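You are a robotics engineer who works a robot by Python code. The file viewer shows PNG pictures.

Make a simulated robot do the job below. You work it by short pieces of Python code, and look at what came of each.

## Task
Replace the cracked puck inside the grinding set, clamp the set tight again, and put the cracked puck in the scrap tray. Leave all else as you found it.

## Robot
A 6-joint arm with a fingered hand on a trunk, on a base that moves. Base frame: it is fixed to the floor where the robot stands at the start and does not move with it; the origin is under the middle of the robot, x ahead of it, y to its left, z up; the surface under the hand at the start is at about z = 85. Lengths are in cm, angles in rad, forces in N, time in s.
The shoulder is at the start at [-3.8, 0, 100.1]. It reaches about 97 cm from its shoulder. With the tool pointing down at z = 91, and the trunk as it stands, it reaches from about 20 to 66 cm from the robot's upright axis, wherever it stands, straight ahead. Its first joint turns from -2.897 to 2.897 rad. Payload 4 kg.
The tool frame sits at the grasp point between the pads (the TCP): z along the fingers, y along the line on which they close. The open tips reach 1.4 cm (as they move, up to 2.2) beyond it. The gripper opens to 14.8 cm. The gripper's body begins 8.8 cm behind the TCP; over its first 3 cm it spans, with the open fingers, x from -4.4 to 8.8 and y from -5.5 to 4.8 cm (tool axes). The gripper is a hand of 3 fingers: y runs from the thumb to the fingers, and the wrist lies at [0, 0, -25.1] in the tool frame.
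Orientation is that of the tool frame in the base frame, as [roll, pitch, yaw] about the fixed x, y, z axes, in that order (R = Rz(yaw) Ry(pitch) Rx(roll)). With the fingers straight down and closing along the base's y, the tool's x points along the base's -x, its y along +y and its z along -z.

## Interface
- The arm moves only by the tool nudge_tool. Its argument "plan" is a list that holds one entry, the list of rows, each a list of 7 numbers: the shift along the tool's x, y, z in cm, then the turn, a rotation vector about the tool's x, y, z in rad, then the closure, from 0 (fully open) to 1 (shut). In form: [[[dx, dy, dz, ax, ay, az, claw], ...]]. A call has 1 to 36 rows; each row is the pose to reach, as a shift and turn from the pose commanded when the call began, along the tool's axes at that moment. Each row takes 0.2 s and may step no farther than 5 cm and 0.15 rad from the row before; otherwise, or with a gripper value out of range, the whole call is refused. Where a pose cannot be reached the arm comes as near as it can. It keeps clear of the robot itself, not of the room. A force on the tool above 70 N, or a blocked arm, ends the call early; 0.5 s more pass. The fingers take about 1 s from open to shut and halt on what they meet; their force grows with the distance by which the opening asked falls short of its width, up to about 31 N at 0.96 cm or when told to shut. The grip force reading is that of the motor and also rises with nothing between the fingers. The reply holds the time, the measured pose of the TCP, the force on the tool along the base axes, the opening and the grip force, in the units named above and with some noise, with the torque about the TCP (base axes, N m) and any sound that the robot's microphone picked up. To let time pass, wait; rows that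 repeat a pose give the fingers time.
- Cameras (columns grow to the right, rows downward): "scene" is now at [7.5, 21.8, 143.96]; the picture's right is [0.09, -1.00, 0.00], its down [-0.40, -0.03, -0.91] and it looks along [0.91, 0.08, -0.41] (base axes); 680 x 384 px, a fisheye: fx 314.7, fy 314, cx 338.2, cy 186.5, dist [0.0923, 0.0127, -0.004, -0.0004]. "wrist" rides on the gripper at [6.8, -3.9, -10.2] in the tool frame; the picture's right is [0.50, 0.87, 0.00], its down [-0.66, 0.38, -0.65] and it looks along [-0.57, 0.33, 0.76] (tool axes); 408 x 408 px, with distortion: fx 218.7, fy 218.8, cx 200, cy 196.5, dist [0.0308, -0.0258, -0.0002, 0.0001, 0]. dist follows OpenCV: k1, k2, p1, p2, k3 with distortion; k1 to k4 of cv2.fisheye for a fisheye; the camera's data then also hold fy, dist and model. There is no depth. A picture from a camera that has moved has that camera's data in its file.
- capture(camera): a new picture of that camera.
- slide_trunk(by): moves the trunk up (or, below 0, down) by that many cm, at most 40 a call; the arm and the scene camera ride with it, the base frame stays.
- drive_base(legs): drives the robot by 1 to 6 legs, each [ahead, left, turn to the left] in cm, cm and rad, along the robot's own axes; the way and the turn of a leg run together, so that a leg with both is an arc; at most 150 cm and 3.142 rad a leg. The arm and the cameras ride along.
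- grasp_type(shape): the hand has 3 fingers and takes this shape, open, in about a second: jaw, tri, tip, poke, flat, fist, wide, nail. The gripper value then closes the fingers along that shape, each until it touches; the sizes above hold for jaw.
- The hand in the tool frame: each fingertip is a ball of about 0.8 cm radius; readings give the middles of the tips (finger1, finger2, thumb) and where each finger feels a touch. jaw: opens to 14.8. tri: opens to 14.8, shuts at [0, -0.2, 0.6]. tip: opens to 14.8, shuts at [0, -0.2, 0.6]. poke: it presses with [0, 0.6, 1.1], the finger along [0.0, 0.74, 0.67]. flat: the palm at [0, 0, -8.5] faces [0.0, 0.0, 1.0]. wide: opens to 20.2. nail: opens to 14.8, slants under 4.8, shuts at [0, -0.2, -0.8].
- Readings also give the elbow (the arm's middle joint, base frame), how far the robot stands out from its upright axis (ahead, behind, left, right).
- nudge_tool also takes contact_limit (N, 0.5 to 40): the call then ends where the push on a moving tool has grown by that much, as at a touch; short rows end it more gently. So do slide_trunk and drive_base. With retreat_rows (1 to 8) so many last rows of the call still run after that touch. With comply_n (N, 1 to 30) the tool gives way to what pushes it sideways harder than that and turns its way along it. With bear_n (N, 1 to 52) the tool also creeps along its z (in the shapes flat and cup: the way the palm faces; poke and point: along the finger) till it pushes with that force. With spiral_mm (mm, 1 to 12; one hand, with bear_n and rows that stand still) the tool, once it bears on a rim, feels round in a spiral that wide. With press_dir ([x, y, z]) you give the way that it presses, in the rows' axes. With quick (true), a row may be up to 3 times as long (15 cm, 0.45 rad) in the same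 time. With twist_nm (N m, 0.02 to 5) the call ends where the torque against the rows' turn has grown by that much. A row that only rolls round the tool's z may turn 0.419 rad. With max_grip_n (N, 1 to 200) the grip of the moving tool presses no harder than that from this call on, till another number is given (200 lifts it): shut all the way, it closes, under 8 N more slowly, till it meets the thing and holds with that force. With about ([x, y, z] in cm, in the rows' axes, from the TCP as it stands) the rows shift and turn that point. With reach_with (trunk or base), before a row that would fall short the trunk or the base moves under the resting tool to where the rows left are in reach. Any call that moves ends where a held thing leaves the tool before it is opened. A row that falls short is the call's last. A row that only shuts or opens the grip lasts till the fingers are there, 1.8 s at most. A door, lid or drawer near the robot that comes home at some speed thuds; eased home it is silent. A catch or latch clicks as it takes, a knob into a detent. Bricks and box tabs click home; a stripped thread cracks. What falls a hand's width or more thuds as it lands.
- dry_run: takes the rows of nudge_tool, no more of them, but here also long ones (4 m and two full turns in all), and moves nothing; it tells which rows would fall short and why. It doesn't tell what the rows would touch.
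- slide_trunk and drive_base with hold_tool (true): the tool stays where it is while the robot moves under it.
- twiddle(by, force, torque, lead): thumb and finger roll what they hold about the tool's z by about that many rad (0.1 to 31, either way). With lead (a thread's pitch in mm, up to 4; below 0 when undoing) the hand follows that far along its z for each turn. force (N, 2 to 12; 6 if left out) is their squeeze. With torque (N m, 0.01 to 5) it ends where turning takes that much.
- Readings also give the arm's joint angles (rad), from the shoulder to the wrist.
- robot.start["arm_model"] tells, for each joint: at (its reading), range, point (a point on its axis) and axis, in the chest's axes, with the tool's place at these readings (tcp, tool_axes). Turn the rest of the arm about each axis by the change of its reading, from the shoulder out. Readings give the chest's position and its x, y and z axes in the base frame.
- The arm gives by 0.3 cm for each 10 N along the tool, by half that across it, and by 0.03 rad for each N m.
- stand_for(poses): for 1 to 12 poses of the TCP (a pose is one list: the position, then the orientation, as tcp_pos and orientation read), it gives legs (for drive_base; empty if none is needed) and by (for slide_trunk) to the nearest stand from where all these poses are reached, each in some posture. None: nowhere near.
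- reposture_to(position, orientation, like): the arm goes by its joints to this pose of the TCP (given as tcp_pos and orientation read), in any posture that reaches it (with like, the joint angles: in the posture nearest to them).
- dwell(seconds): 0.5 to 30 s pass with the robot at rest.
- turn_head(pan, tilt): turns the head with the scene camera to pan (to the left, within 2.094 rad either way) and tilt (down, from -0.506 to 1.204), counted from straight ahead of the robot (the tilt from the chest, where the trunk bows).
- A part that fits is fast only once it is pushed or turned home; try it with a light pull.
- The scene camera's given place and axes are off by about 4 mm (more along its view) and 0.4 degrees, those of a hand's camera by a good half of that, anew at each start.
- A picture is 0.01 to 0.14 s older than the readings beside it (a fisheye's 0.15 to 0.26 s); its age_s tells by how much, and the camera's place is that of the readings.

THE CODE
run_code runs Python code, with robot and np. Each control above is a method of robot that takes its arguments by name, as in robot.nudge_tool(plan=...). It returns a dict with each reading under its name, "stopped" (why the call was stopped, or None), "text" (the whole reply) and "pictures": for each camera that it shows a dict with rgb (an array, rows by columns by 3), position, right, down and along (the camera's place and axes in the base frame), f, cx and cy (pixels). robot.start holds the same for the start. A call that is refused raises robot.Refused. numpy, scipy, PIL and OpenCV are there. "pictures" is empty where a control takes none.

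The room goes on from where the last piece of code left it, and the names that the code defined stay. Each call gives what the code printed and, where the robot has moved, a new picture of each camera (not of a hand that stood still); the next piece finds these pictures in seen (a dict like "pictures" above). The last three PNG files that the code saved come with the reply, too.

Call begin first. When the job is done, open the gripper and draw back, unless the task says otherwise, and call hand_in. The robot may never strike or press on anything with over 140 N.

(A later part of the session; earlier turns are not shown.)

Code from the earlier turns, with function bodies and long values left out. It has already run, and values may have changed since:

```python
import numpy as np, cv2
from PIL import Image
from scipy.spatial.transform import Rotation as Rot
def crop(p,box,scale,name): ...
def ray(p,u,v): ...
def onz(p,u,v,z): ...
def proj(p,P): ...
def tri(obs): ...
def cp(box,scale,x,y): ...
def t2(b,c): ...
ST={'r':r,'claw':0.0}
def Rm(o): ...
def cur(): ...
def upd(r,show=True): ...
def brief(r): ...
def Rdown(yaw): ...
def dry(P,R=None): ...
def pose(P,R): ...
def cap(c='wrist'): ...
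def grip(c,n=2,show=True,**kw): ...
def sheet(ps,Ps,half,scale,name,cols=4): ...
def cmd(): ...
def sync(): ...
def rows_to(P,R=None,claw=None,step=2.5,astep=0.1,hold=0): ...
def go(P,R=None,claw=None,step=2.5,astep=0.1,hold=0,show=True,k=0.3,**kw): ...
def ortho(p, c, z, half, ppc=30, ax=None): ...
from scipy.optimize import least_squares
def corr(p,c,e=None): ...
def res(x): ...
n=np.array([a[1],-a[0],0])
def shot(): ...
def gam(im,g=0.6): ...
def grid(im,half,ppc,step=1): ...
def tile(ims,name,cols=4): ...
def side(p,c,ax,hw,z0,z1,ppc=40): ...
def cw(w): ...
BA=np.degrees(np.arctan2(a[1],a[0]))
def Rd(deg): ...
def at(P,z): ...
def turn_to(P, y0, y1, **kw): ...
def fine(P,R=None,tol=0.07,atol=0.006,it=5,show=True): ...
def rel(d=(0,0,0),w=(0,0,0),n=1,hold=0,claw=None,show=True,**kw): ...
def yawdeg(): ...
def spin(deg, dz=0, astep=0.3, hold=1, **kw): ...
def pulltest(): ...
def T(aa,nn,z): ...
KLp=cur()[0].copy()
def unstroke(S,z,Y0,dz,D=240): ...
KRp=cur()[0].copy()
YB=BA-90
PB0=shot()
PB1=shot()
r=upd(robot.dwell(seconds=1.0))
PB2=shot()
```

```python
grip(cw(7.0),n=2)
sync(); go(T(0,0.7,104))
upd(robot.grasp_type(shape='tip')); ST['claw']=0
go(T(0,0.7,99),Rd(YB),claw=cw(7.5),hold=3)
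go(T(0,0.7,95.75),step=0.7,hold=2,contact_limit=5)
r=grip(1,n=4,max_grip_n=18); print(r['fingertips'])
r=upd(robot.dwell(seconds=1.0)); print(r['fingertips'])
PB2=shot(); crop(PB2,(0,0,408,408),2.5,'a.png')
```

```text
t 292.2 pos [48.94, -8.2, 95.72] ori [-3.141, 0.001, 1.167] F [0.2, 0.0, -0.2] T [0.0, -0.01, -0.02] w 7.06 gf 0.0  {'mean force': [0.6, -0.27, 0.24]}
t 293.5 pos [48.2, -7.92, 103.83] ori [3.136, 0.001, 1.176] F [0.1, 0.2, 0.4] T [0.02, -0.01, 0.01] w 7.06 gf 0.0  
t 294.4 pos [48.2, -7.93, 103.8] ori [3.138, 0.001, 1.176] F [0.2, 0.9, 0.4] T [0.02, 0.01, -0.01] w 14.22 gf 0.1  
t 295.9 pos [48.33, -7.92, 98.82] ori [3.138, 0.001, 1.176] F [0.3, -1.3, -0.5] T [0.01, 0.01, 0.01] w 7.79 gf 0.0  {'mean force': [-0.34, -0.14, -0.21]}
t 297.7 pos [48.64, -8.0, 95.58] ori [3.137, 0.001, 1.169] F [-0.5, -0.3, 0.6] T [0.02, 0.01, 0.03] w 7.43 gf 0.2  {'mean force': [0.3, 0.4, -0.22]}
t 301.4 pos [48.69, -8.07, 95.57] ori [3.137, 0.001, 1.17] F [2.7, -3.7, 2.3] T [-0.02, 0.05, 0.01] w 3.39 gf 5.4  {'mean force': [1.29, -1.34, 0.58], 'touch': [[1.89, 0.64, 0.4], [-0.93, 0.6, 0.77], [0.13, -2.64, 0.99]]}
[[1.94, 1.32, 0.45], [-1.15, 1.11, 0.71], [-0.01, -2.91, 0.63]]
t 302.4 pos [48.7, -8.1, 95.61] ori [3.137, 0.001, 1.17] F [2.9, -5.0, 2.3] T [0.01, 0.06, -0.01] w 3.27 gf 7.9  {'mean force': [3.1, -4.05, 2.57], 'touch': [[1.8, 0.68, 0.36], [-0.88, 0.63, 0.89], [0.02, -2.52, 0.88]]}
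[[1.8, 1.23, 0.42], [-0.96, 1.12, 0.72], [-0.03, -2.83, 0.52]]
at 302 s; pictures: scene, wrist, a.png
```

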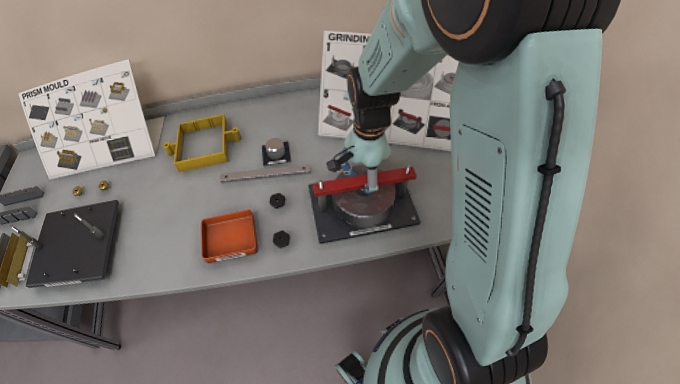

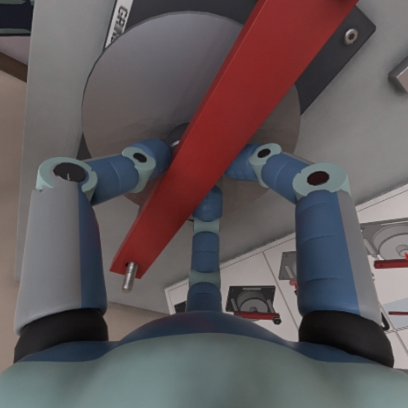

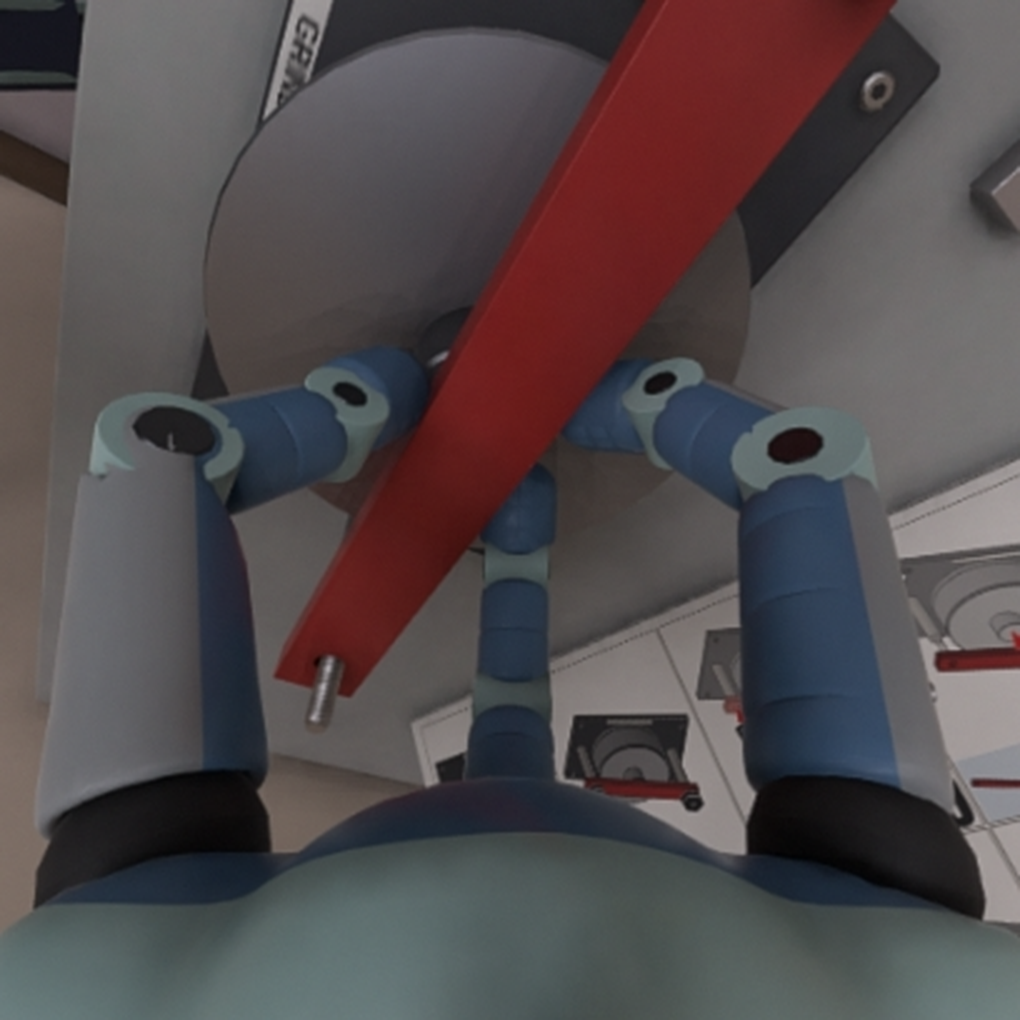

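```python
grip(cw(5.6),n=2)
sync()
fine(T(0,0.65,95.78),Rd(YB),tol=0.12,it=6)
r=grip(1,n=4,max_grip_n=22); print(r['fingertips'])
r=upd(robot.dwell(seconds=1.5)); print(r['fingertips'])
PB2=shot(); crop(PB2,(0,0,408,408),2.5,'a.png')
```

```text
t 304.6 pos [48.69, -8.26, 95.67] ori [3.137, 0.001, 1.169] F [0.6, 0.0, 0.4] T [0.02, 0.01, 0.01] w 5.7 gf 0.0  {'mean force': [0.35, -0.78, 0.72]}
  fine [ 0.27 -0.24  0.03]
  fine [-0.05 -0.04  0.03]
  fine [-0.06 -0.04  0.03]
  fine [-0.13  0.01 -0.16]
  fine [0.13 0.09 0.04]
  fine [ 0.1  -0.06  0.08]
t 307.8 pos [48.51, -8.01, 95.7] ori [-3.136, -0.002, 1.169] F [0.0, -0.8, 0.1] T [0.01, 0.02, 0.03] w 5.67 gf 0.1  
t 309.7 pos [48.6, -8.02, 95.78] ori [-3.136, -0.002, 1.171] F [2.3, -2.6, 0.8] T [-0.03, 0.01, 0.07] w 3.53 gf 0.2  {'mean force': [0.84, -0.65, 0.69], 'touch': [None, [-1.55, 0.67, 0.91], [0.06, -2.41, 1.14]]}
[[2.6, 1.44, 0.53], [-1.62, 1.25, 0.85], [-0.01, -2.9, 0.55]]
t 311.2 pos [48.8, -8.14, 95.63] ori [-3.138, -0.002, 1.169] F [3.4, -4.2, 0.0] T [-0.05, -0.02, -0.02] w 2.89 gf 10.2  {'mean force': [2.69, -3.18, 1.04], 'touch': [[1.85, 0.59, 0.32], [-0.71, 0.69, 1.02], [-0.01, -2.19, 0.69]]}
[[1.88, 1.2, 0.42], [-0.67, 1.21, 0.83], [0.04, -2.71, 0.61]]
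at 311 s; pictures: scene, wrist, a.png
```

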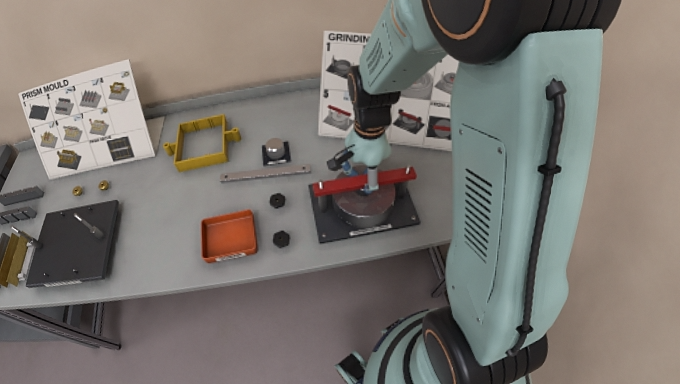

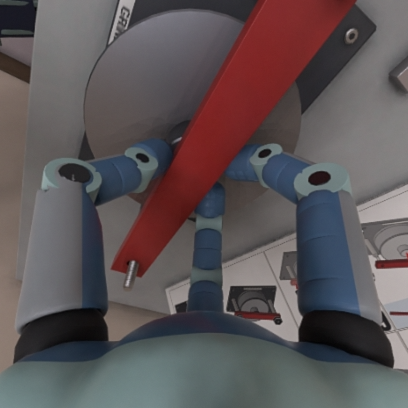

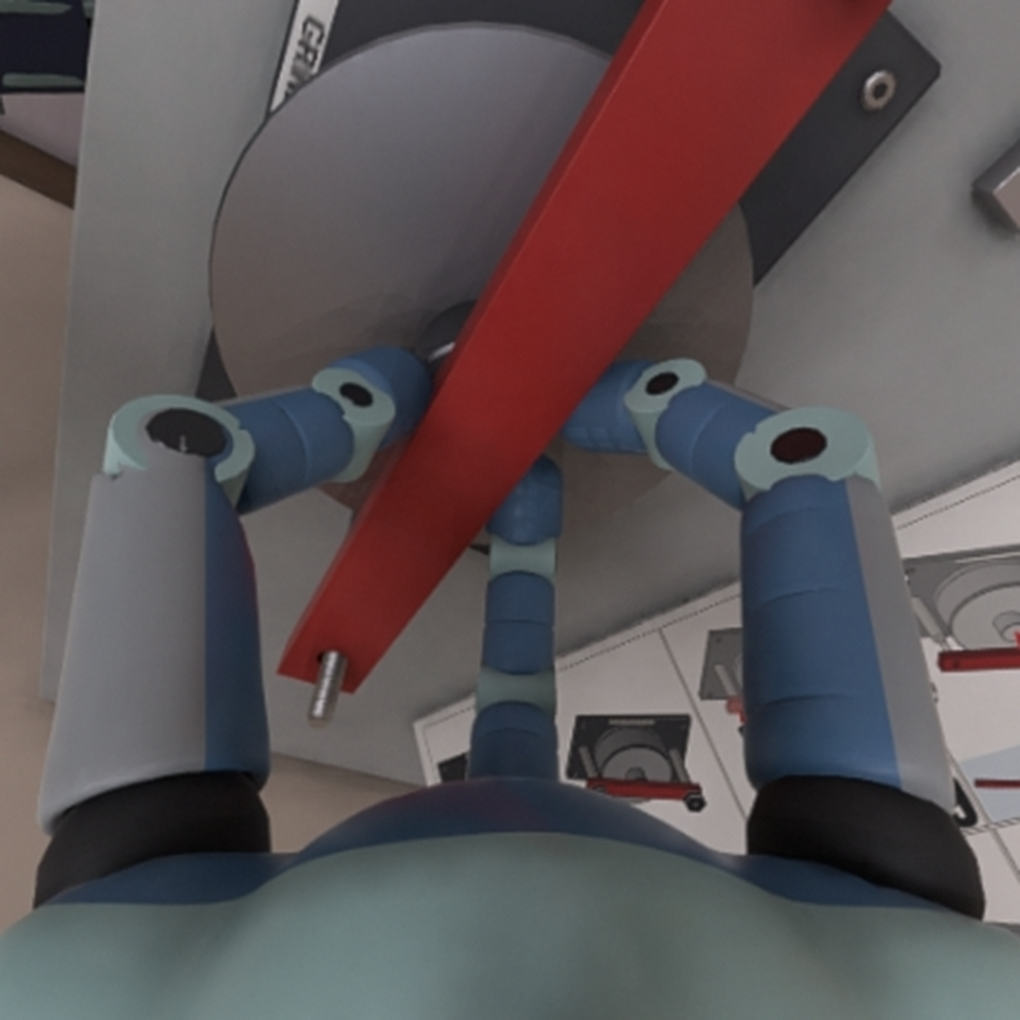

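```python
r=upd(robot.dwell(seconds=1.0)); print(r['fingertips'])
sync(); G0=cur()[0]-np.array([0.1,-0.1,0])
for z in [96.0,96.5]:
    r=go(at(G0,z),Rd(YB),step=0.25,hold=3,contact_limit=15,k=0); print(r['fingertips'])
PB3=shot(); crop(PB3,(0,0,408,408),2.5,'a.png')
```

```text
t 312.2 pos [48.85, -8.16, 95.62] ori [-3.139, 0.0, 1.171] F [3.4, -5.4, 0.3] T [-0.06, 0.07, -0.11] w 2.85 gf 18.3  {'mean force': [3.28, -4.51, 0.13], 'touch': [[1.5, 0.65, 0.28], [-0.77, 0.57, 1.08], [0.0, -2.28, 0.71]]}
[[1.48, 1.08, 0.29], [-0.53, 1.11, 0.66], [0.04, -2.71, 0.61]]
t 313.5 pos [48.75, -8.12, 95.89] ori [-3.141, 0.004, 1.171] F [4.5, -7.5, -5.4] T [-0.06, -0.09, -0.12] w 2.78 gf 22.1  {'mean force': [4.4, -7.19, -5.18], 'touch': [[1.33, 0.54, 0.3], [-0.6, 0.62, 1.01], [-0.07, -2.23, 0.6]]}
[[1.37, 1.12, 0.14], [-0.53, 1.11, 0.66], [0.04, -2.71, 0.61]]
t 315.0 pos [48.75, -8.11, 96.3] ori [-3.14, 0.001, 1.17] F [5.8, -4.4, -4.5] T [-0.03, -0.08, -0.22] w 2.77 gf 22.0  {'mean force': [6.01, -5.45, -5.11], 'touch': [[1.49, 0.58, 0.38], [-0.44, 0.53, 0.61], [0.03, -2.38, 0.53]]}
[[1.53, 1.05, 0.4], [-0.38, 0.95, 0.61], [0.05, -2.79, 0.59]]
at 315 s; pictures: scene, wrist, a.png
```

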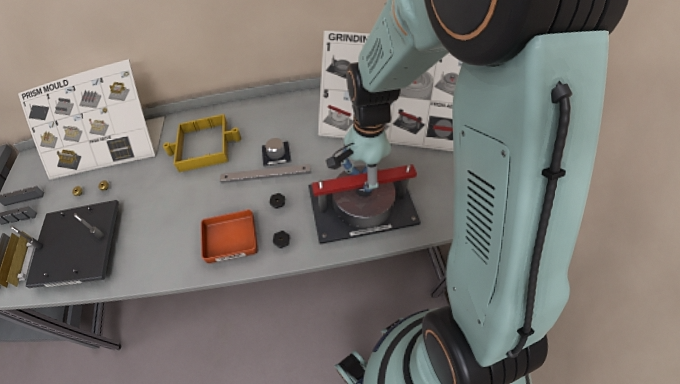

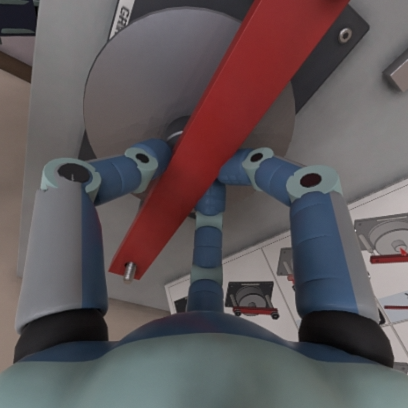

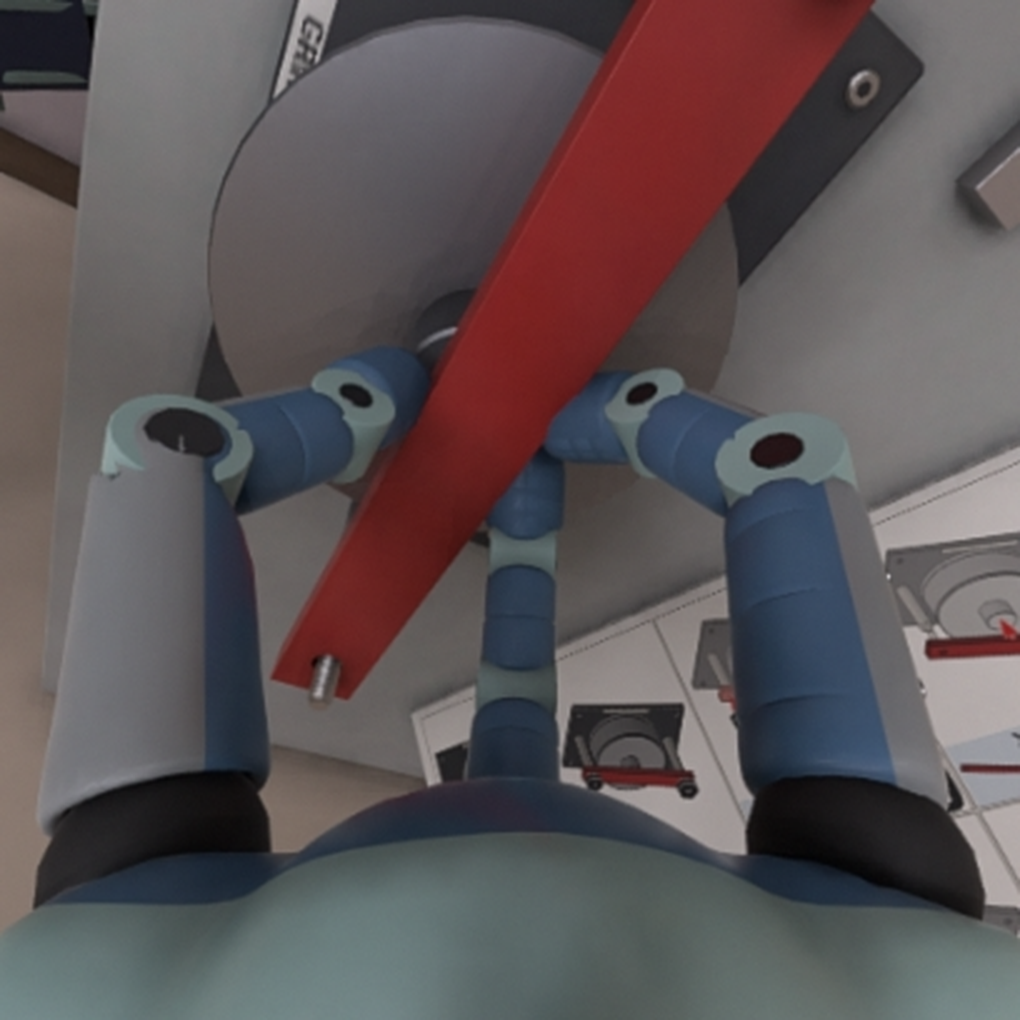

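```python
go(at(G0,95.65),step=0.25,hold=2,k=0)
grip(cw(6.5),n=2)
sync(); go(T(0,0.7,104))
upd(robot.grasp_type(shape='jaw')); ST['claw']=0
go(T(0,0.72,99),Rd(YB),claw=cw(7.5),hold=3)
go(T(0,0.72,95.8),step=0.7,hold=2,contact_limit=5)
fine(T(0,0.72,95.8),tol=0.13,it=4)
r=grip(cw(4.0),n=2,max_grip_n=200); print(r['fingertips'])
r=grip(1,n=3); print(r['fingertips'])
r=upd(robot.dwell(seconds=1.0)); print(r['fingertips'])
PB2=shot(); crop(PB2,(0,0,408,408),2.5,'a.png')
```

```text
t 316.4 pos [48.86, -8.21, 96.1] ori [3.136, 0.002, 1.163] F [5.4, -5.2, 9.5] T [-0.12, -0.04, -0.29] w 2.96 gf 22.6  {'mean force': [5.94, -5.92, 9.13], 'touch': [[1.49, 0.37, 0.33], [-0.36, 0.37, 0.79], [-0.04, -2.44, 0.55]]}
t 318.9 pos [48.94, -8.31, 96.03] ori [3.135, 0.002, 1.156] F [-0.5, -0.3, -0.2] T [-0.01, 0.01, -0.04] w 6.54 gf 0.0  {'mean force': [0.51, -0.47, 0.0]}
t 320.2 pos [48.27, -7.68, 103.81] ori [-3.133, -0.005, 1.184] F [-0.6, -0.7, -0.7] T [0.01, 0.01, 0.01] w 6.51 gf 0.1  
t 321.1 pos [48.27, -7.67, 103.77] ori [-3.133, -0.003, 1.184] F [0.0, 0.1, -0.2] T [-0.02, -0.01, -0.01] w 14.07 gf 0.1  
t 322.6 pos [48.38, -7.85, 98.64] ori [-3.133, -0.003, 1.184] F [-0.3, 0.5, 0.8] T [-0.02, -0.01, -0.01] w 7.76 gf 0.1  {'mean force': [0.03, 0.18, -0.34]}
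t 324.4 pos [48.42, -7.89, 95.75] ori [-3.14, 0.0, 1.182] F [0.6, -0.1, 0.2] T [0.01, -0.03, 0.02] w 7.49 gf 0.1  {'mean force': [-0.12, -0.33, -0.46]}
  fine [-0.15 -0.03  0.13]
  fine [ 0.01  0.1  -0.03]
t 325.5 pos [48.66, -8.19, 95.83] ori [-3.141, 0.001, 1.175] F [0.5, -0.3, 0.3] T [0.0, 0.01, -0.01] w 7.49 gf 0.0  
t 327.2 pos [48.71, -8.2, 95.85] ori [-3.141, 0.001, 1.173] F [1.0, -0.7, 1.3] T [0.0, -0.06, 0.0] w 3.9 gf 2.8  {'mean force': [0.53, -0.16, 0.17], 'touch': [[1.88, 0.77, 0.49], [-2.04, 0.72, 0.4], [0.02, -2.24, 0.6]]}
[[1.94, 1.28, 0.5], [-1.97, 1.35, 0.42], [0.0, -2.72, 0.55]]
t 328.5 pos [48.73, -8.07, 95.86] ori [-3.141, 0.001, 1.175] F [3.1, -2.0, 0.8] T [0.01, 0.07, 0.01] w 3.33 gf 31.2  {'mean force': [2.18, -0.98, 0.43], 'touch': [[0.37, 0.66, 0.27], [-0.38, 0.75, 0.29], [0.02, -2.24, 0.55]]}
[[0.61, 1.1, -0.05], [-0.61, 1.16, 0.05], [0.03, -2.61, 0.5]]
t 329.5 pos [48.76, -8.08, 95.88] ori [-3.141, 0.001, 1.175] F [3.2, -1.6, 1.5] T [-0.02, 0.03, 0.0] w 3.25 gf 31.8  {'mean force': [3.25, -1.86, 0.74], 'touch': [[0.47, 0.63, 0.34], [-0.48, 0.58, 0.33], [-0.01, -2.16, 0.48]]}
[[0.59, 1.09, 0.07], [-0.54, 1.07, 0.08], [-0.05, -2.65, 0.48]]
at 330 s; pictures: scene, wrist, a.png
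```

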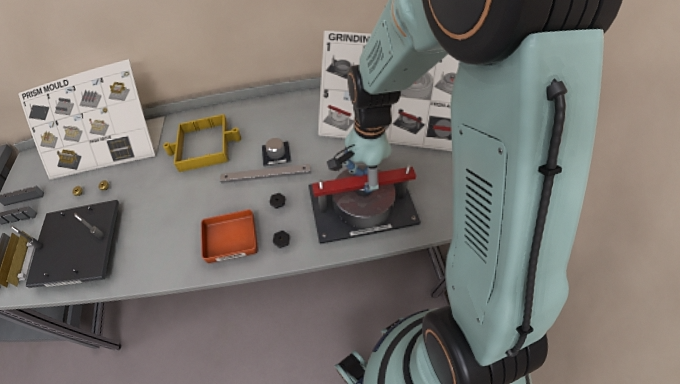

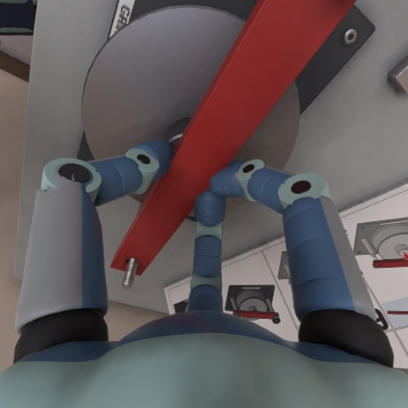

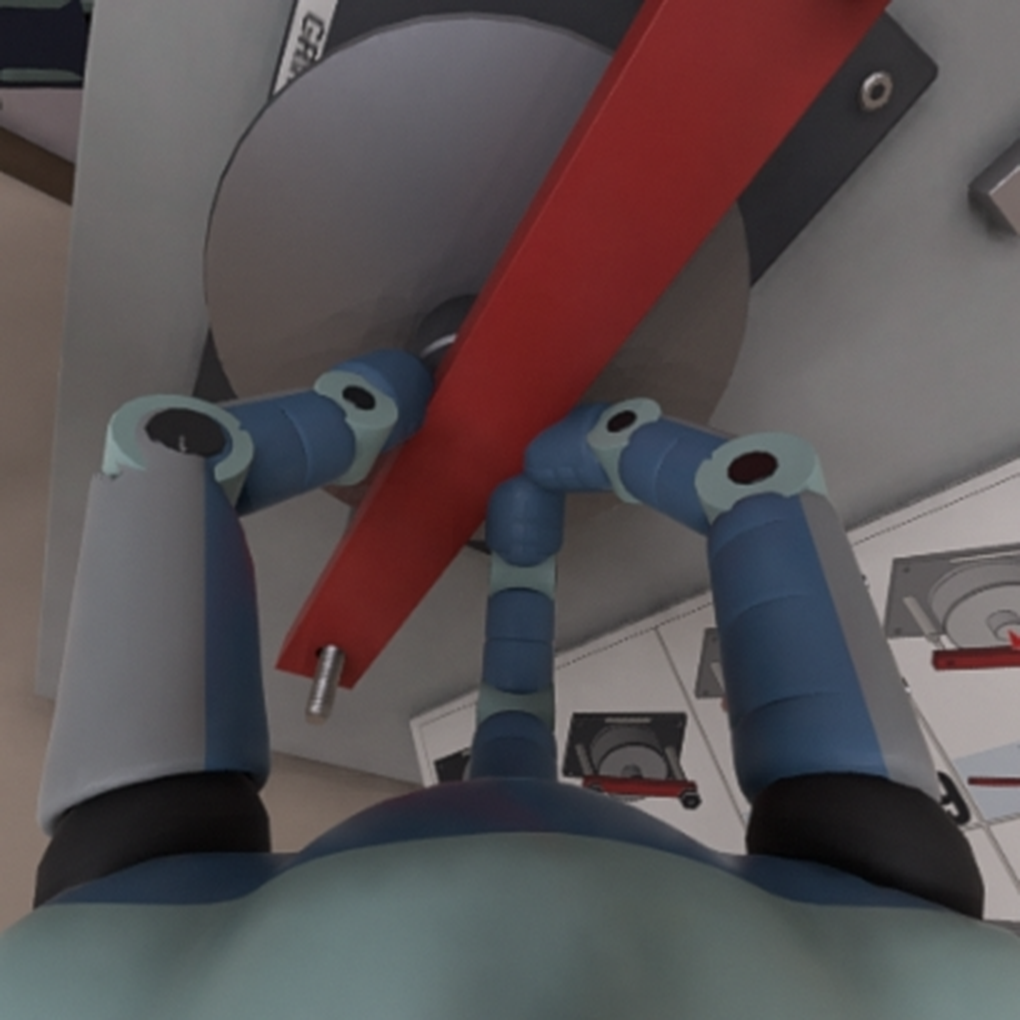

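```python
grip(cw(5.6),n=2)
sync()
fine(T(0,0.6,95.6),Rd(YB),tol=0.12,it=4)
for w in [4.6,4.0,3.4]:
    r=grip(cw(w),n=3); print(r['fingertips'])
r=upd(robot.dwell(seconds=1.0)); print(r['fingertips'])
PB2=shot(); crop(PB2,(0,0,408,408),2.5,'a.png')
```

```text
t 331.9 pos [48.71, -8.36, 95.93] ori [-3.141, 0.001, 1.175] F [-0.6, 1.0, -1.1] T [0.02, -0.03, 0.02] w 5.73 gf 0.1  {'mean force': [0.15, -0.11, -0.08]}
  fine [ 0.1  -0.28  0.02]
  fine [ 0.06 -0.03 -0.02]
  fine [-0.01  0.05 -0.02]
  fine [-0.02  0.01  0.04]
t 334.2 pos [48.58, -8.06, 95.56] ori [-3.139, -0.001, 1.175] F [0.3, 0.5, 0.8] T [-0.02, 0.02, 0.01] w 5.73 gf 0.1  
t 335.7 pos [48.57, -8.07, 95.56] ori [-3.139, -0.001, 1.175] F [0.2, 0.1, 0.1] T [0.0, 0.05, -0.02] w 4.72 gf 0.1  {'mean force': [0.11, -0.17, 0.29]}
[[2.67, 1.55, 0.6], [-2.71, 1.58, 0.58], [-0.04, -3.2, 0.54]]
t 337.2 pos [48.57, -7.97, 95.72] ori [-3.137, -0.001, 1.173] F [1.3, -0.8, 3.5] T [0.02, 0.08, 0.0] w 3.83 gf 1.6  {'mean force': [0.49, -0.38, 1.58], 'touch': [[1.89, 0.65, 0.56], [-1.89, 0.75, 0.41], [0.04, -2.41, 0.84]]}
[[1.87, 1.33, 0.49], [-1.84, 1.3, 0.46], [0.01, -2.75, 0.5]]
t 338.5 pos [48.64, -8.07, 95.73] ori [-3.137, -0.001, 1.173] F [1.2, -0.8, 5.1] T [0.02, 0.11, -0.01] w 3.55 gf 4.8  {'mean force': [1.67, -1.05, 4.34], 'touch': [[1.53, 0.68, 0.41], [-1.58, 0.68, 0.37], [-0.02, -2.34, 0.84]]}
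[[1.55, 1.34, 0.4], [-1.59, 1.2, 0.44], [-0.05, -2.65, 0.55]]
t 339.5 pos [48.63, -8.06, 95.72] ori [-3.137, -0.001, 1.173] F [1.4, -1.2, 4.7] T [0.07, 0.11, 0.01] w 3.61 gf 8.2  {'mean force': [1.72, -0.71, 4.56], 'touch': [[1.71, 0.71, 0.37], [-1.68, 0.71, 0.37], [0.05, -2.21, 0.78]]}
[[1.71, 1.24, 0.46], [-1.63, 1.26, 0.42], [0.04, -2.69, 0.41]]
at 340 s; pictures: scene, wrist, a.png
```

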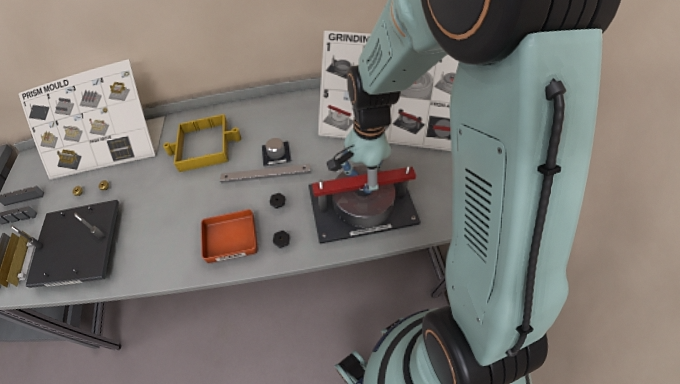

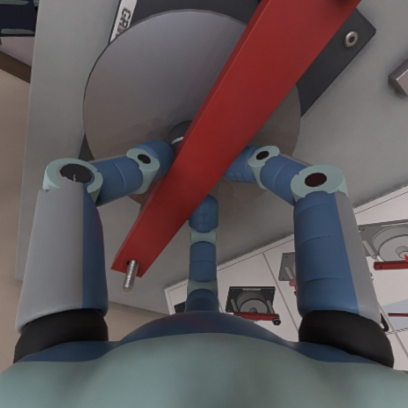

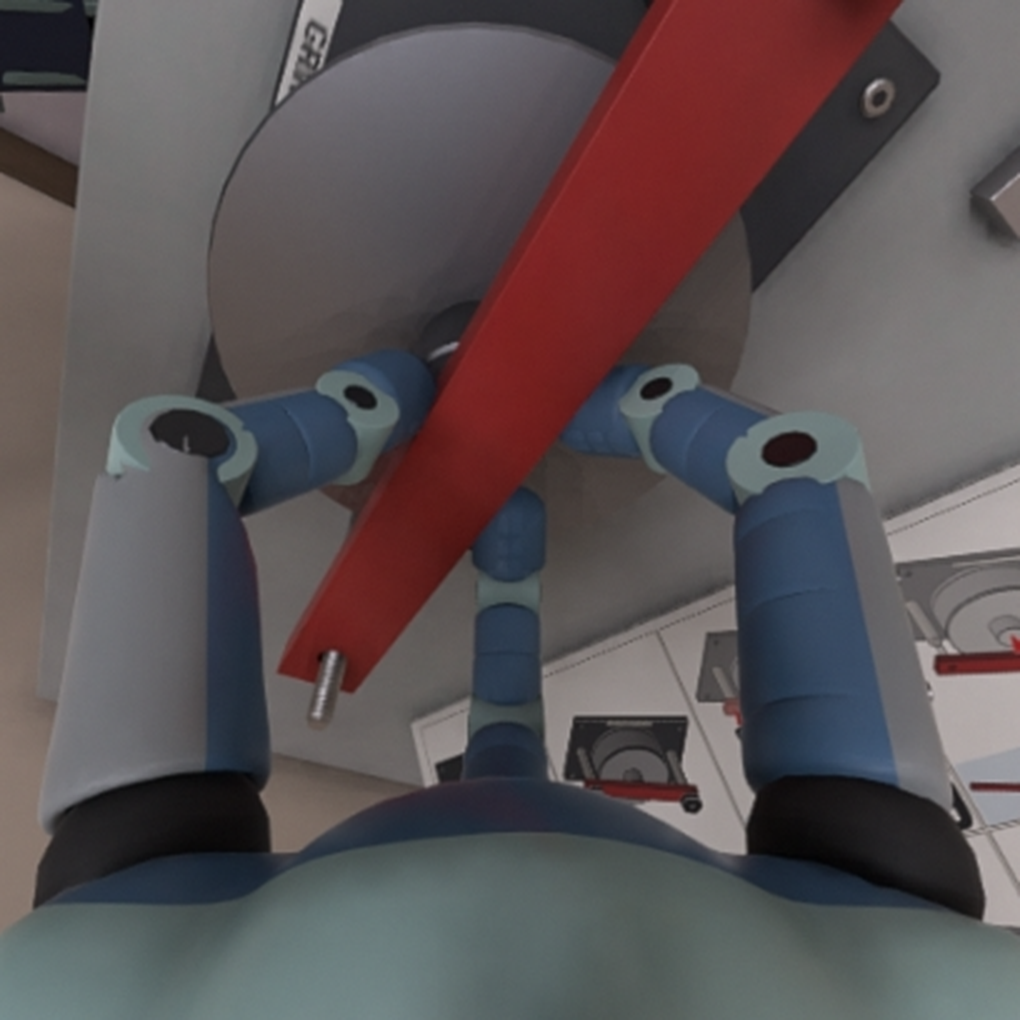

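```python
r=grip(cw(3.05),n=3); print(r['fingertips'])
G0=cur()[0].copy()
ST['cmd']=(at(G0,95.58),Rd(YB))
for z in [96.2,96.8]:
    r=go(at(G0,z),Rd(YB),step=0.25,hold=3,contact_limit=15,k=0); print(r['fingertips'])
PB3=shot(); crop(PB3,(0,0,408,408),2.5,'a.png')
```

```text
t 340.6 pos [48.66, -8.07, 95.69] ori [-3.135, -0.001, 1.175] F [2.4, -1.3, 3.0] T [0.1, 0.19, -0.01] w 3.54 gf 16.6  {'mean force': [2.02, -1.08, 3.86], 'touch': [[1.44, 0.61, 0.45], [-1.41, 0.62, 0.29], [-0.01, -2.34, 0.68]]}
[[1.47, 1.15, 0.38], [-1.44, 1.2, 0.29], [0.04, -2.69, 0.41]]
t 342.2 pos [48.78, -8.11, 96.13] ori [-3.139, 0.001, 1.175] F [2.8, -1.8, -2.7] T [-0.05, -0.05, -0.01] w 3.42 gf 12.2  {'mean force': [1.85, -0.84, -2.4], 'touch': [[1.46, 0.53, 0.37], [-1.53, 0.53, 0.44], [0.03, -2.34, 0.59]]}
[[1.51, 1.11, 0.41], [-1.49, 1.1, 0.36], [0.06, -2.73, 0.61]]
t 343.6 pos [48.74, -8.06, 96.63] ori [-3.139, -0.001, 1.175] F [2.7, -1.4, -3.0] T [0.0, -0.02, 0.01] w 3.41 gf 12.2  {'mean force': [2.27, -2.12, -3.35], 'touch': [[1.56, 0.46, 0.39], [-1.56, 0.54, 0.44], [0.07, -2.28, 0.61]]}
[[1.51, 1.11, 0.41], [-1.49, 1.1, 0.36], [0.06, -2.73, 0.61]]
at 344 s; pictures: scene, wrist, a.png
```

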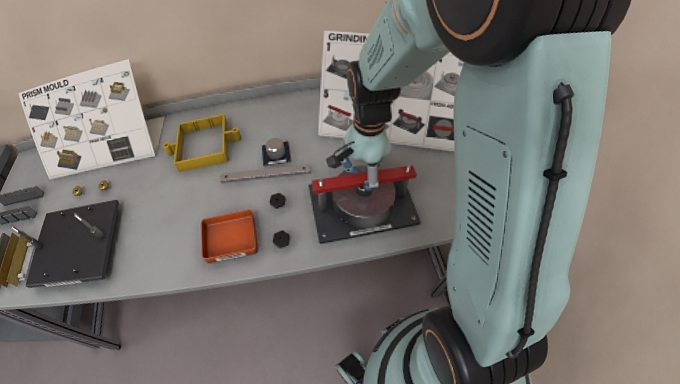

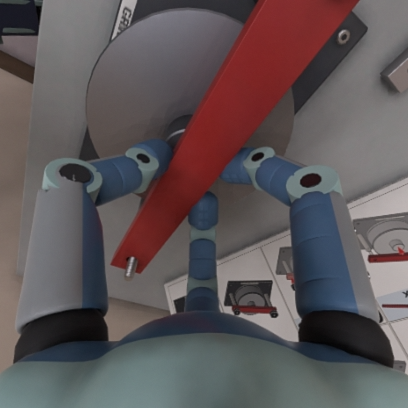

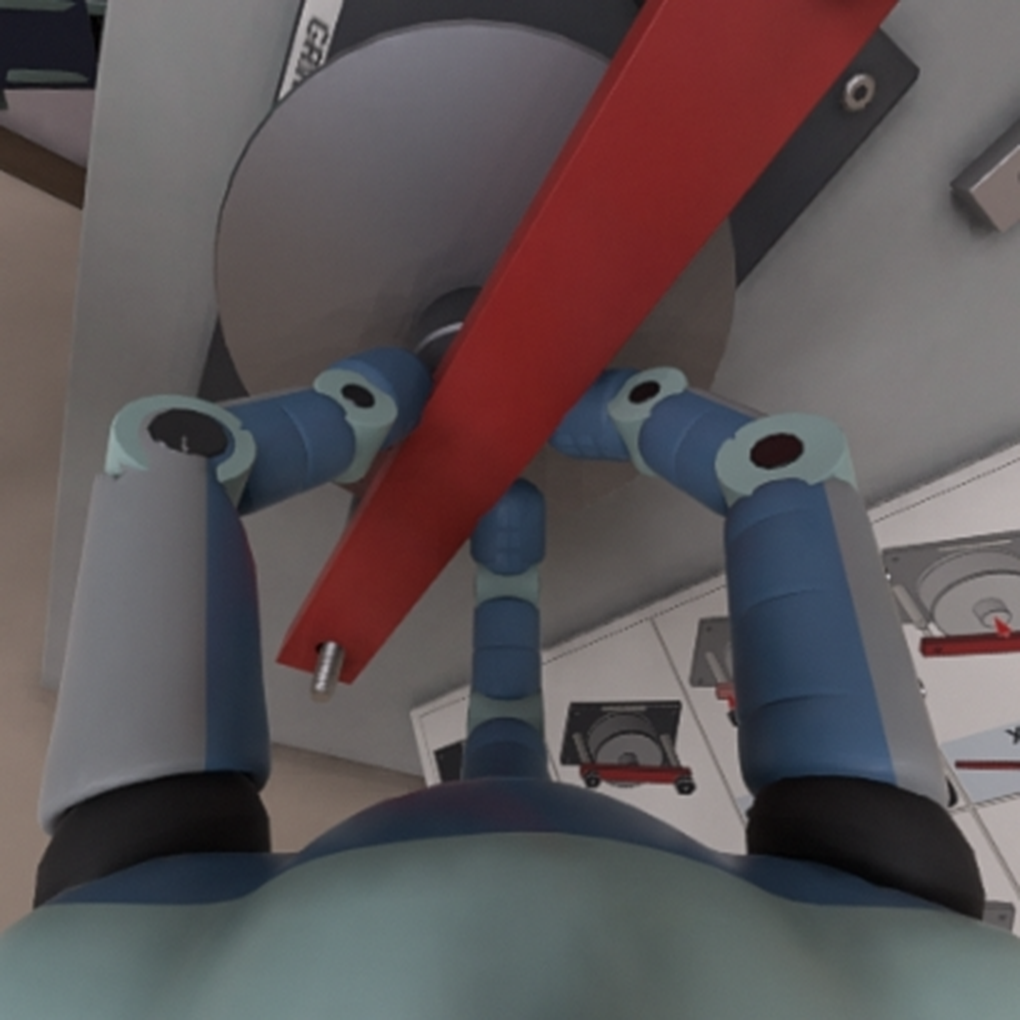

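```python
r=grip(cw(2.72),n=3); print(r['fingertips'])
G1=G0+0.08*n
for z in [97.6,98.6,99.6,100.5]:
    r=go(at(G1,z),Rd(YB),step=0.3,hold=2,contact_limit=10,k=0); print(r['fingertips'])
    if r['stopped']: break
PB3=shot(); crop(PB3,(0,0,408,408),2.5,'a.png')
```

```text
t 344.5 pos [48.72, -8.04, 96.66] ori [-3.139, -0.001, 1.175] F [2.3, -1.5, -3.4] T [-0.03, -0.01, 0.02] w 3.39 gf 22.5  {'mean force': [1.87, -1.83, -2.99], 'touch': [[1.41, 0.58, 0.28], [-1.42, 0.63, 0.45], [-0.04, -2.21, 0.48]]}
[[1.34, 1.11, 0.33], [-1.44, 1.15, 0.33], [-0.04, -2.57, 0.5]]
t 345.7 pos [48.89, -8.11, 97.33] ori [-3.139, 0.001, 1.175] F [0.4, -0.2, -2.1] T [-0.03, 0.01, 0.01] w 3.4 gf 22.2  {'mean force': [0.75, -0.36, -2.65], 'touch': [[1.41, 0.51, 0.44], [-1.42, 0.5, 0.38], [-0.04, -2.3, 0.46]]}
[[1.41, 1.05, 0.39], [-1.39, 0.98, 0.26], [0.01, -2.73, 0.53]]
t 347.2 pos [48.79, -7.95, 98.37] ori [-3.139, 0.001, 1.175] F [3.3, -1.7, -3.2] T [-0.02, 0.01, 0.04] w 3.4 gf 21.7  {'mean force': [2.93, -1.51, -3.42], 'touch': [[1.44, 0.51, 0.44], [-1.37, 0.42, 0.32], [0.01, -2.22, 0.5]]}
[[1.41, 1.05, 0.39], [-1.39, 0.98, 0.26], [0.01, -2.73, 0.53]]
t 348.9 pos [48.67, -8.15, 99.48] ori [-3.139, 0.001, 1.173] F [-0.4, -0.4, -2.6] T [0.0, 0.0, -0.03] w 3.27 gf 19.6  {'mean force': [0.14, -0.28, -2.45], 'touch': [[0.35, 0.78, 0.13], [-0.45, 0.72, 0.08], [0.03, -2.24, 0.43]]}
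[[0.57, 1.14, -0.01], [-0.58, 1.14, -0.02], [0.03, -2.72, 0.62]]
t 350.3 pos [48.75, -8.06, 100.44] ori [-3.139, 0.001, 1.173] F [-0.2, 0.8, -2.5] T [0.03, -0.03, -0.02] w 3.13 gf 13.9  {'mean force': [-0.66, 0.39, -2.46], 'touch': [[0.49, 0.77, 0.21], [-0.66, 0.7, 0.21], [0.0, -2.23, 0.48]]}
[[0.71, 1.11, 0.03], [-0.69, 1.06, 0.06], [0.03, -2.72, 0.62]]
at 350 s; pictures: scene, wrist, a.png
```

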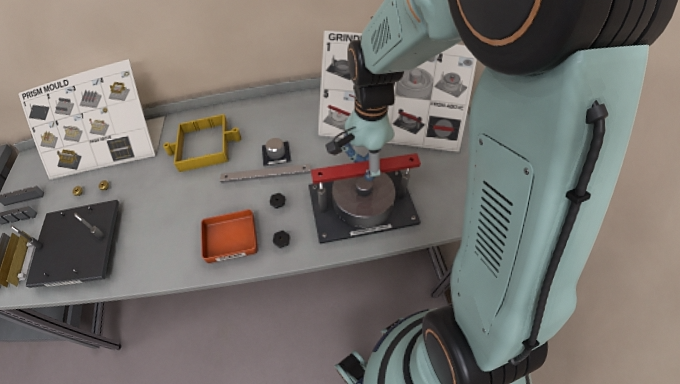

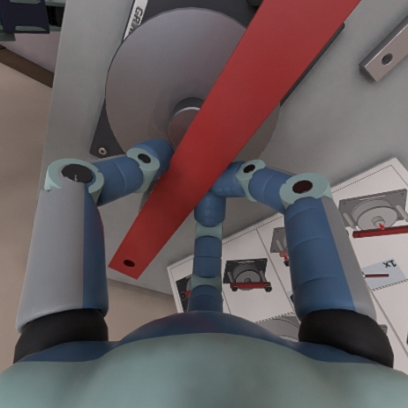

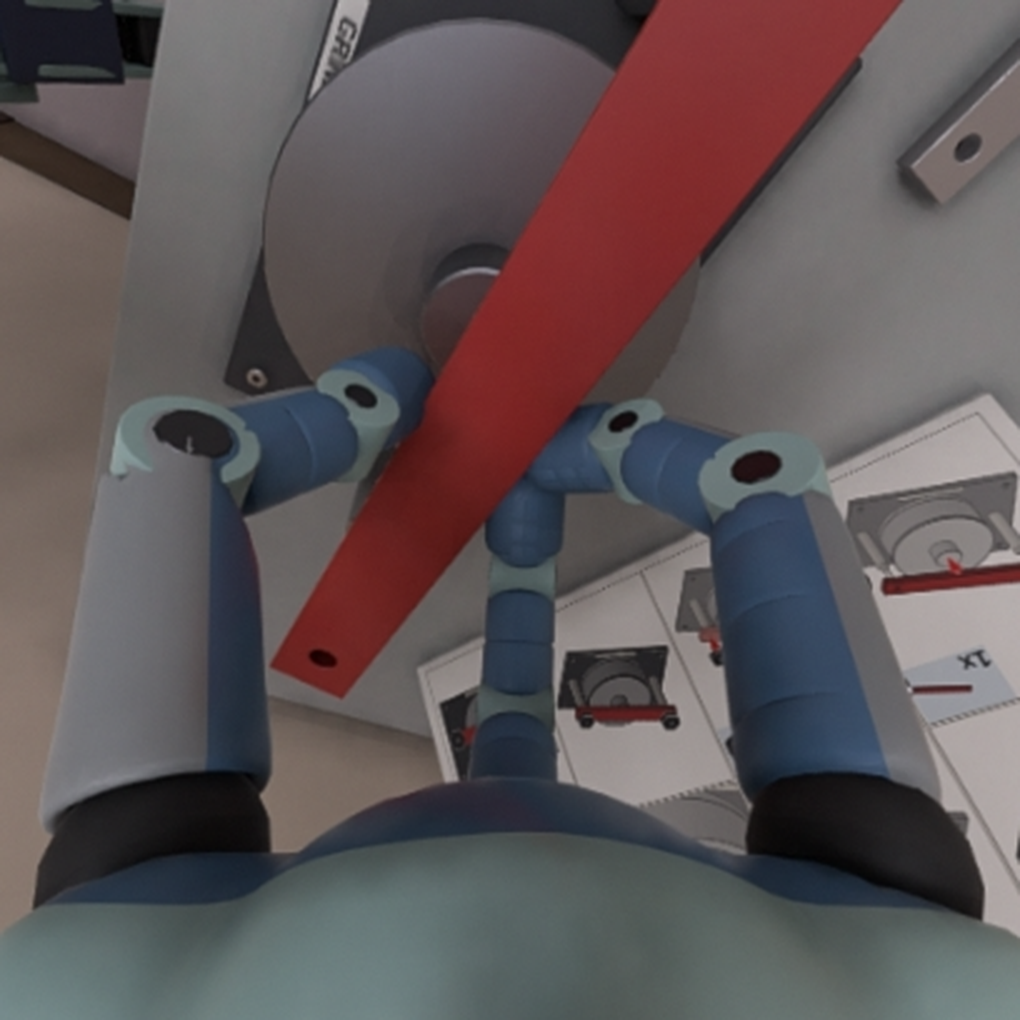

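```python
def redness(p):
    im=p['rgb'].astype(np.float32); return (im[...,0]-np.maximum(im[...,1],im[...,2]))
def barbox(x,dims):
    L,Wd,H=dims
    c=np.array([[sx*L/2,sy*Wd/2,sz*H] for sx in(-1,1) for sy in(-1,1) for sz in(0,1)])
    Rb=Rot.from_rotvec(x[3:6]).as_matrix()
    return c@Rb.T+x[:3],Rb
def und(p,uv):
    K=np.array([[p['f'],0,p['cx']],[0,p['fy'],p['cy']],[0,0,1]])
    return cv2.undistortPoints(np.array(uv,float).reshape(-1,1,2),K,np.array(p['dist'],float)).reshape(-1,2)*p['f']
def pin(p,Pt):
    tp,tR=p['tcp']; P=np.atleast_2d(Pt)@tR.T+tp-p['position']
    return np.stack([P@p['right'],P@p['down']],1)/(P@p['along'])[:,None]*p['f']
from scipy.spatial import ConvexHull
def baredge(p):
    from skimage import measure
def redpts(p):
    rd=redness(p); S=4
    big=cv2.resize(rd,None,fx=S,fy=S,interpolation=cv2.INTER_CUBIC)
    m=(big>28).astype(np.uint8)
    cs,_=cv2.findContours(m,cv2.RETR_EXTERNAL,cv2.CHAIN_APPROX_NONE)
    c=max(cs,key=cv2.contourArea)[::6,0].astype(float); c=(c+.5)/S-.5
    c=c[(c[:,1]>3)&(c[:,0]<404)]
    return c[(c[:,1]<135)|(c[:,1]>225)]
def fitbar(p,x0,hole=None,dims=(23.6,2.8,1.2),name=None,prior=None):
    pts=redpts(p); U=und(p,pts)
    def f(x):
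        c,Rb=barbox(x,dims); h=ConvexHull(pin(p,c)).equations
        r=list((U@h[:,:2].T+h[:,2]).max(1)/0.5/3)
        if hole is not None:
            r+=list((pin(p,x[:3]+Rb@np.array([-10,0,0]))[0]-und(p,[hole])[0])/0.3)
        if prior is not None: r+=list((x-x0)/prior)
        return np.array(r)
    s=least_squares(f,x0,loss='soft_l1')
    if name:
        tp,tR=p['tcp']; im=np.array(Image.fromarray(p['rgb']).resize((1224,1224),Image.LANCZOS)); c,Rb=barbox(s.x,dims)
        for i in range(8):
            for j in range(i):
                if bin(i^j).count('1')==1:
                    q=(proj(p,np.linspace(c[i],c[j],20)@tR.T+tp)+.5)*3
                    cv2.polylines(im,[q.astype(np.int32)],False,(0,255,0),1)
        Image.fromarray(im).save(name)
    return s.x,np.sqrt(np.mean(s.fun**2))
pr=np.array([1,1,1,.5,.2,.2])
x,e=fitbar(PB2,np.array([0,-0.7,0,0,0,0.]),prior=pr); print('on studs',x,e,PB2['tcp'][0])
r=upd(robot.dwell(seconds=1.0)); print(r['fingertips'])
PB4=shot()
x,e=fitbar(PB4,np.array([0,-0.7,-0.3,-0.2,0,0.]),hole=cp((0,0),2.5,322,657),prior=pr,name='a.png'); print('held',x,e)
```

```text
on studs [ 0.699 -0.563  0.094  0.184  0.004  0.005] 1.3326845553438091 [48.63 -8.06 95.72]
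t 351.3 pos [48.74, -8.06, 100.43] ori [-3.139, 0.001, 1.173] F [-0.1, -0.2, -2.4] T [-0.03, -0.03, 0.01] w 3.12 gf 12.5  {'mean force': [-0.03, -0.23, -2.58], 'touch': [[0.56, 0.58, 0.16], [-0.59, 0.53, 0.24], [-0.03, -2.25, 0.59]]}
[[0.66, 1.07, 0.08], [-0.69, 1.06, 0.06], [0.03, -2.72, 0.62]]
held [ 0.151 -1.059 -0.164 -0.173  0.006  0.013] 0.15684897467471748
at 351 s; pictures: scene, wrist, a.png
```

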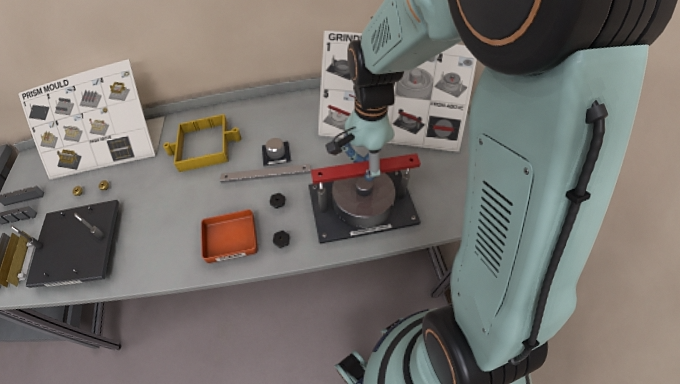

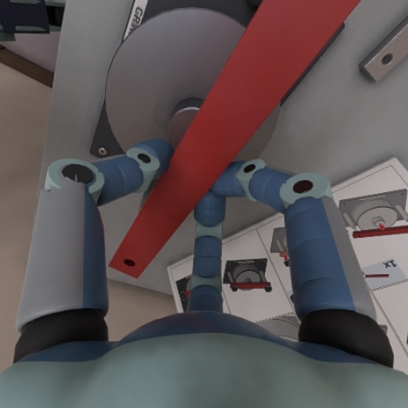

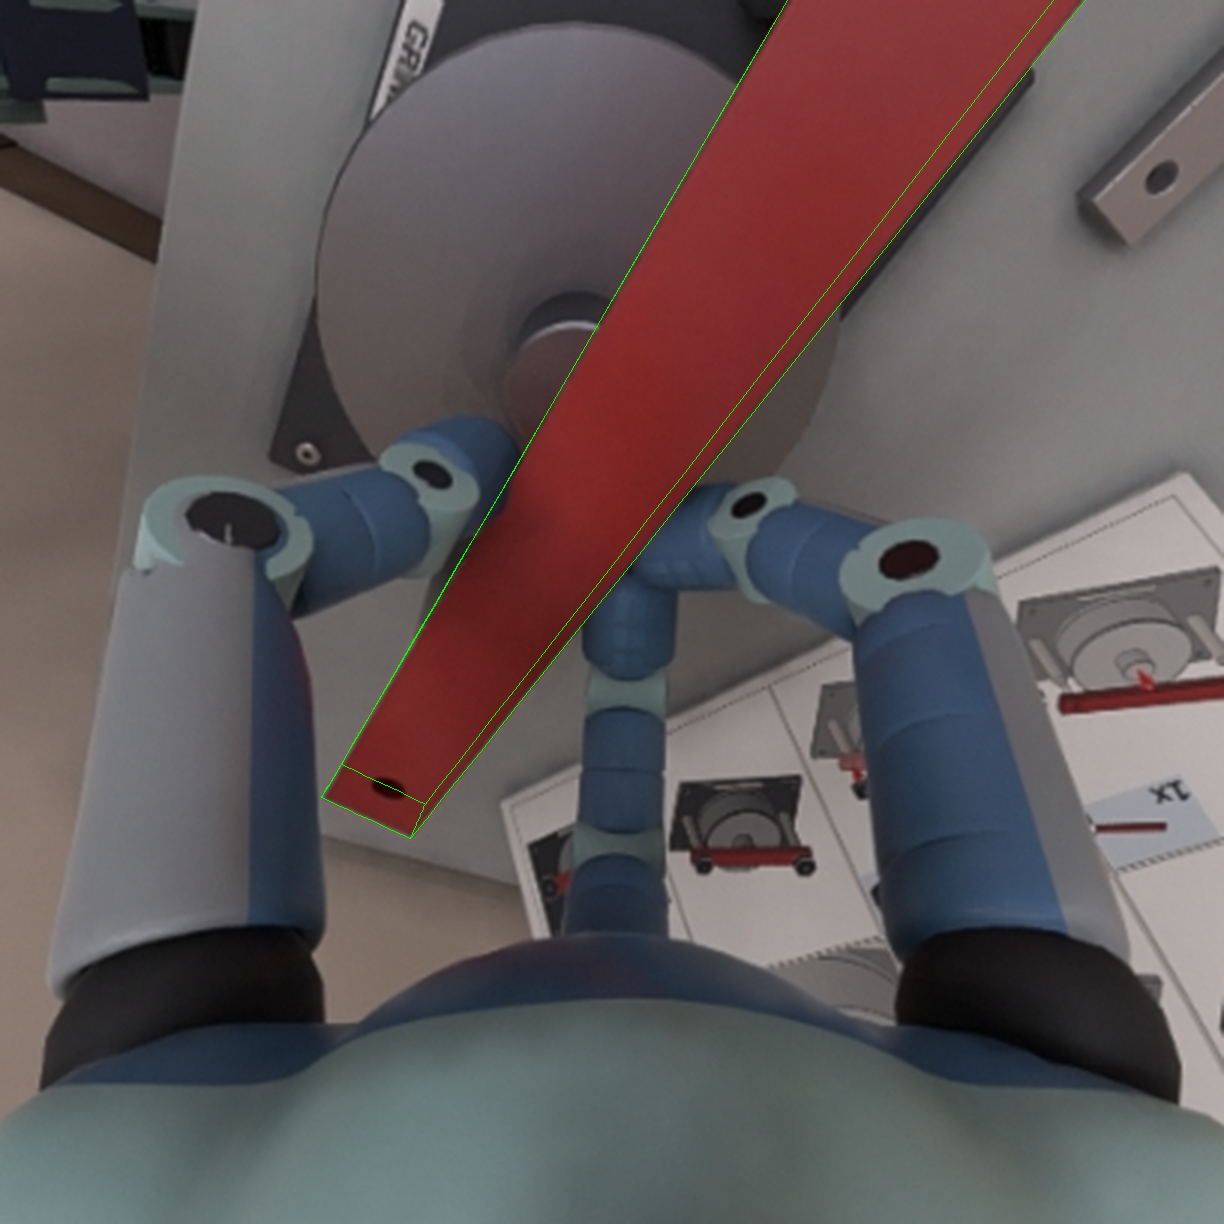

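```python
xb=x.copy(); Rb=Rot.from_rotvec(xb[3:]).as_matrix()
def tool_for(Ptop,yaw,xb):
    Rb=Rot.from_rotvec(xb[3:]).as_matrix(); Rt=Rd(yaw)@Rb.T
    return np.array(Ptop)-Rt@xb[:3],Rt
KM=(KLp+KRp)/2; dK=KLp-KRp; YKB=np.degrees(np.arctan2(dK[1],dK[0]))+90; print(KM,YKB)
go(at(G1,103),step=1)
P,Rt=tool_for(at(KM,103),YKB,xb)
go(P,Rt,step=1.2,astep=0.08,hold=2)
P,Rt=tool_for(at(KM,90.5),YKB,xb)
r=go(P,Rt,step=1.2,hold=2,contact_limit=5); print(r['fingertips'])
PB5=shot()
x,e=fitbar(PB5,xb,prior=pr,name='a.png'); print('held',x,e)
```

```text
[55.635 11.85  86.71 ] 66.22936669961865
t 352.3 pos [48.75, -8.03, 102.81] ori [-3.141, 0.001, 1.175] F [-0.4, -0.2, -2.6] T [-0.01, -0.03, 0.01] w 3.08 gf 12.5  {'touch': [[0.64, 0.55, 0.25], [-0.67, 0.65, 0.23], [-0.03, -2.17, 0.62]]}
t 356.8 pos [56.33, 12.63, 102.67] ori [-2.97, -0.003, 2.736] F [-1.0, 0.2, -2.1] T [0.02, 0.0, -0.01] w 3.1 gf 12.3  {'mean force': [-0.15, 0.26, -2.57], 'touch': [[0.54, 0.61, 0.19], [-0.6, 0.54, 0.16], [-0.03, -2.23, 0.55]]}
t 362.4 pos [56.06, 12.78, 90.25] ori [-2.971, 0.003, 2.74] F [0.3, 1.1, -2.6] T [0.01, -0.05, -0.02] w 3.1 gf 12.0  {'mean force': [-0.39, 0.14, -2.49], 'touch': [[0.67, 0.58, 0.15], [-0.58, 0.6, 0.26], [-0.03, -2.19, 0.62]]}
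[[0.66, 1.07, 0.08], [-0.69, 1.06, 0.06], [0.03, -2.72, 0.62]]
held [-0.145 -0.871 -0.078 -0.159  0.001  0.01 ] 0.11792185056336553
at 362 s; pictures: scene, wrist, a.png
```

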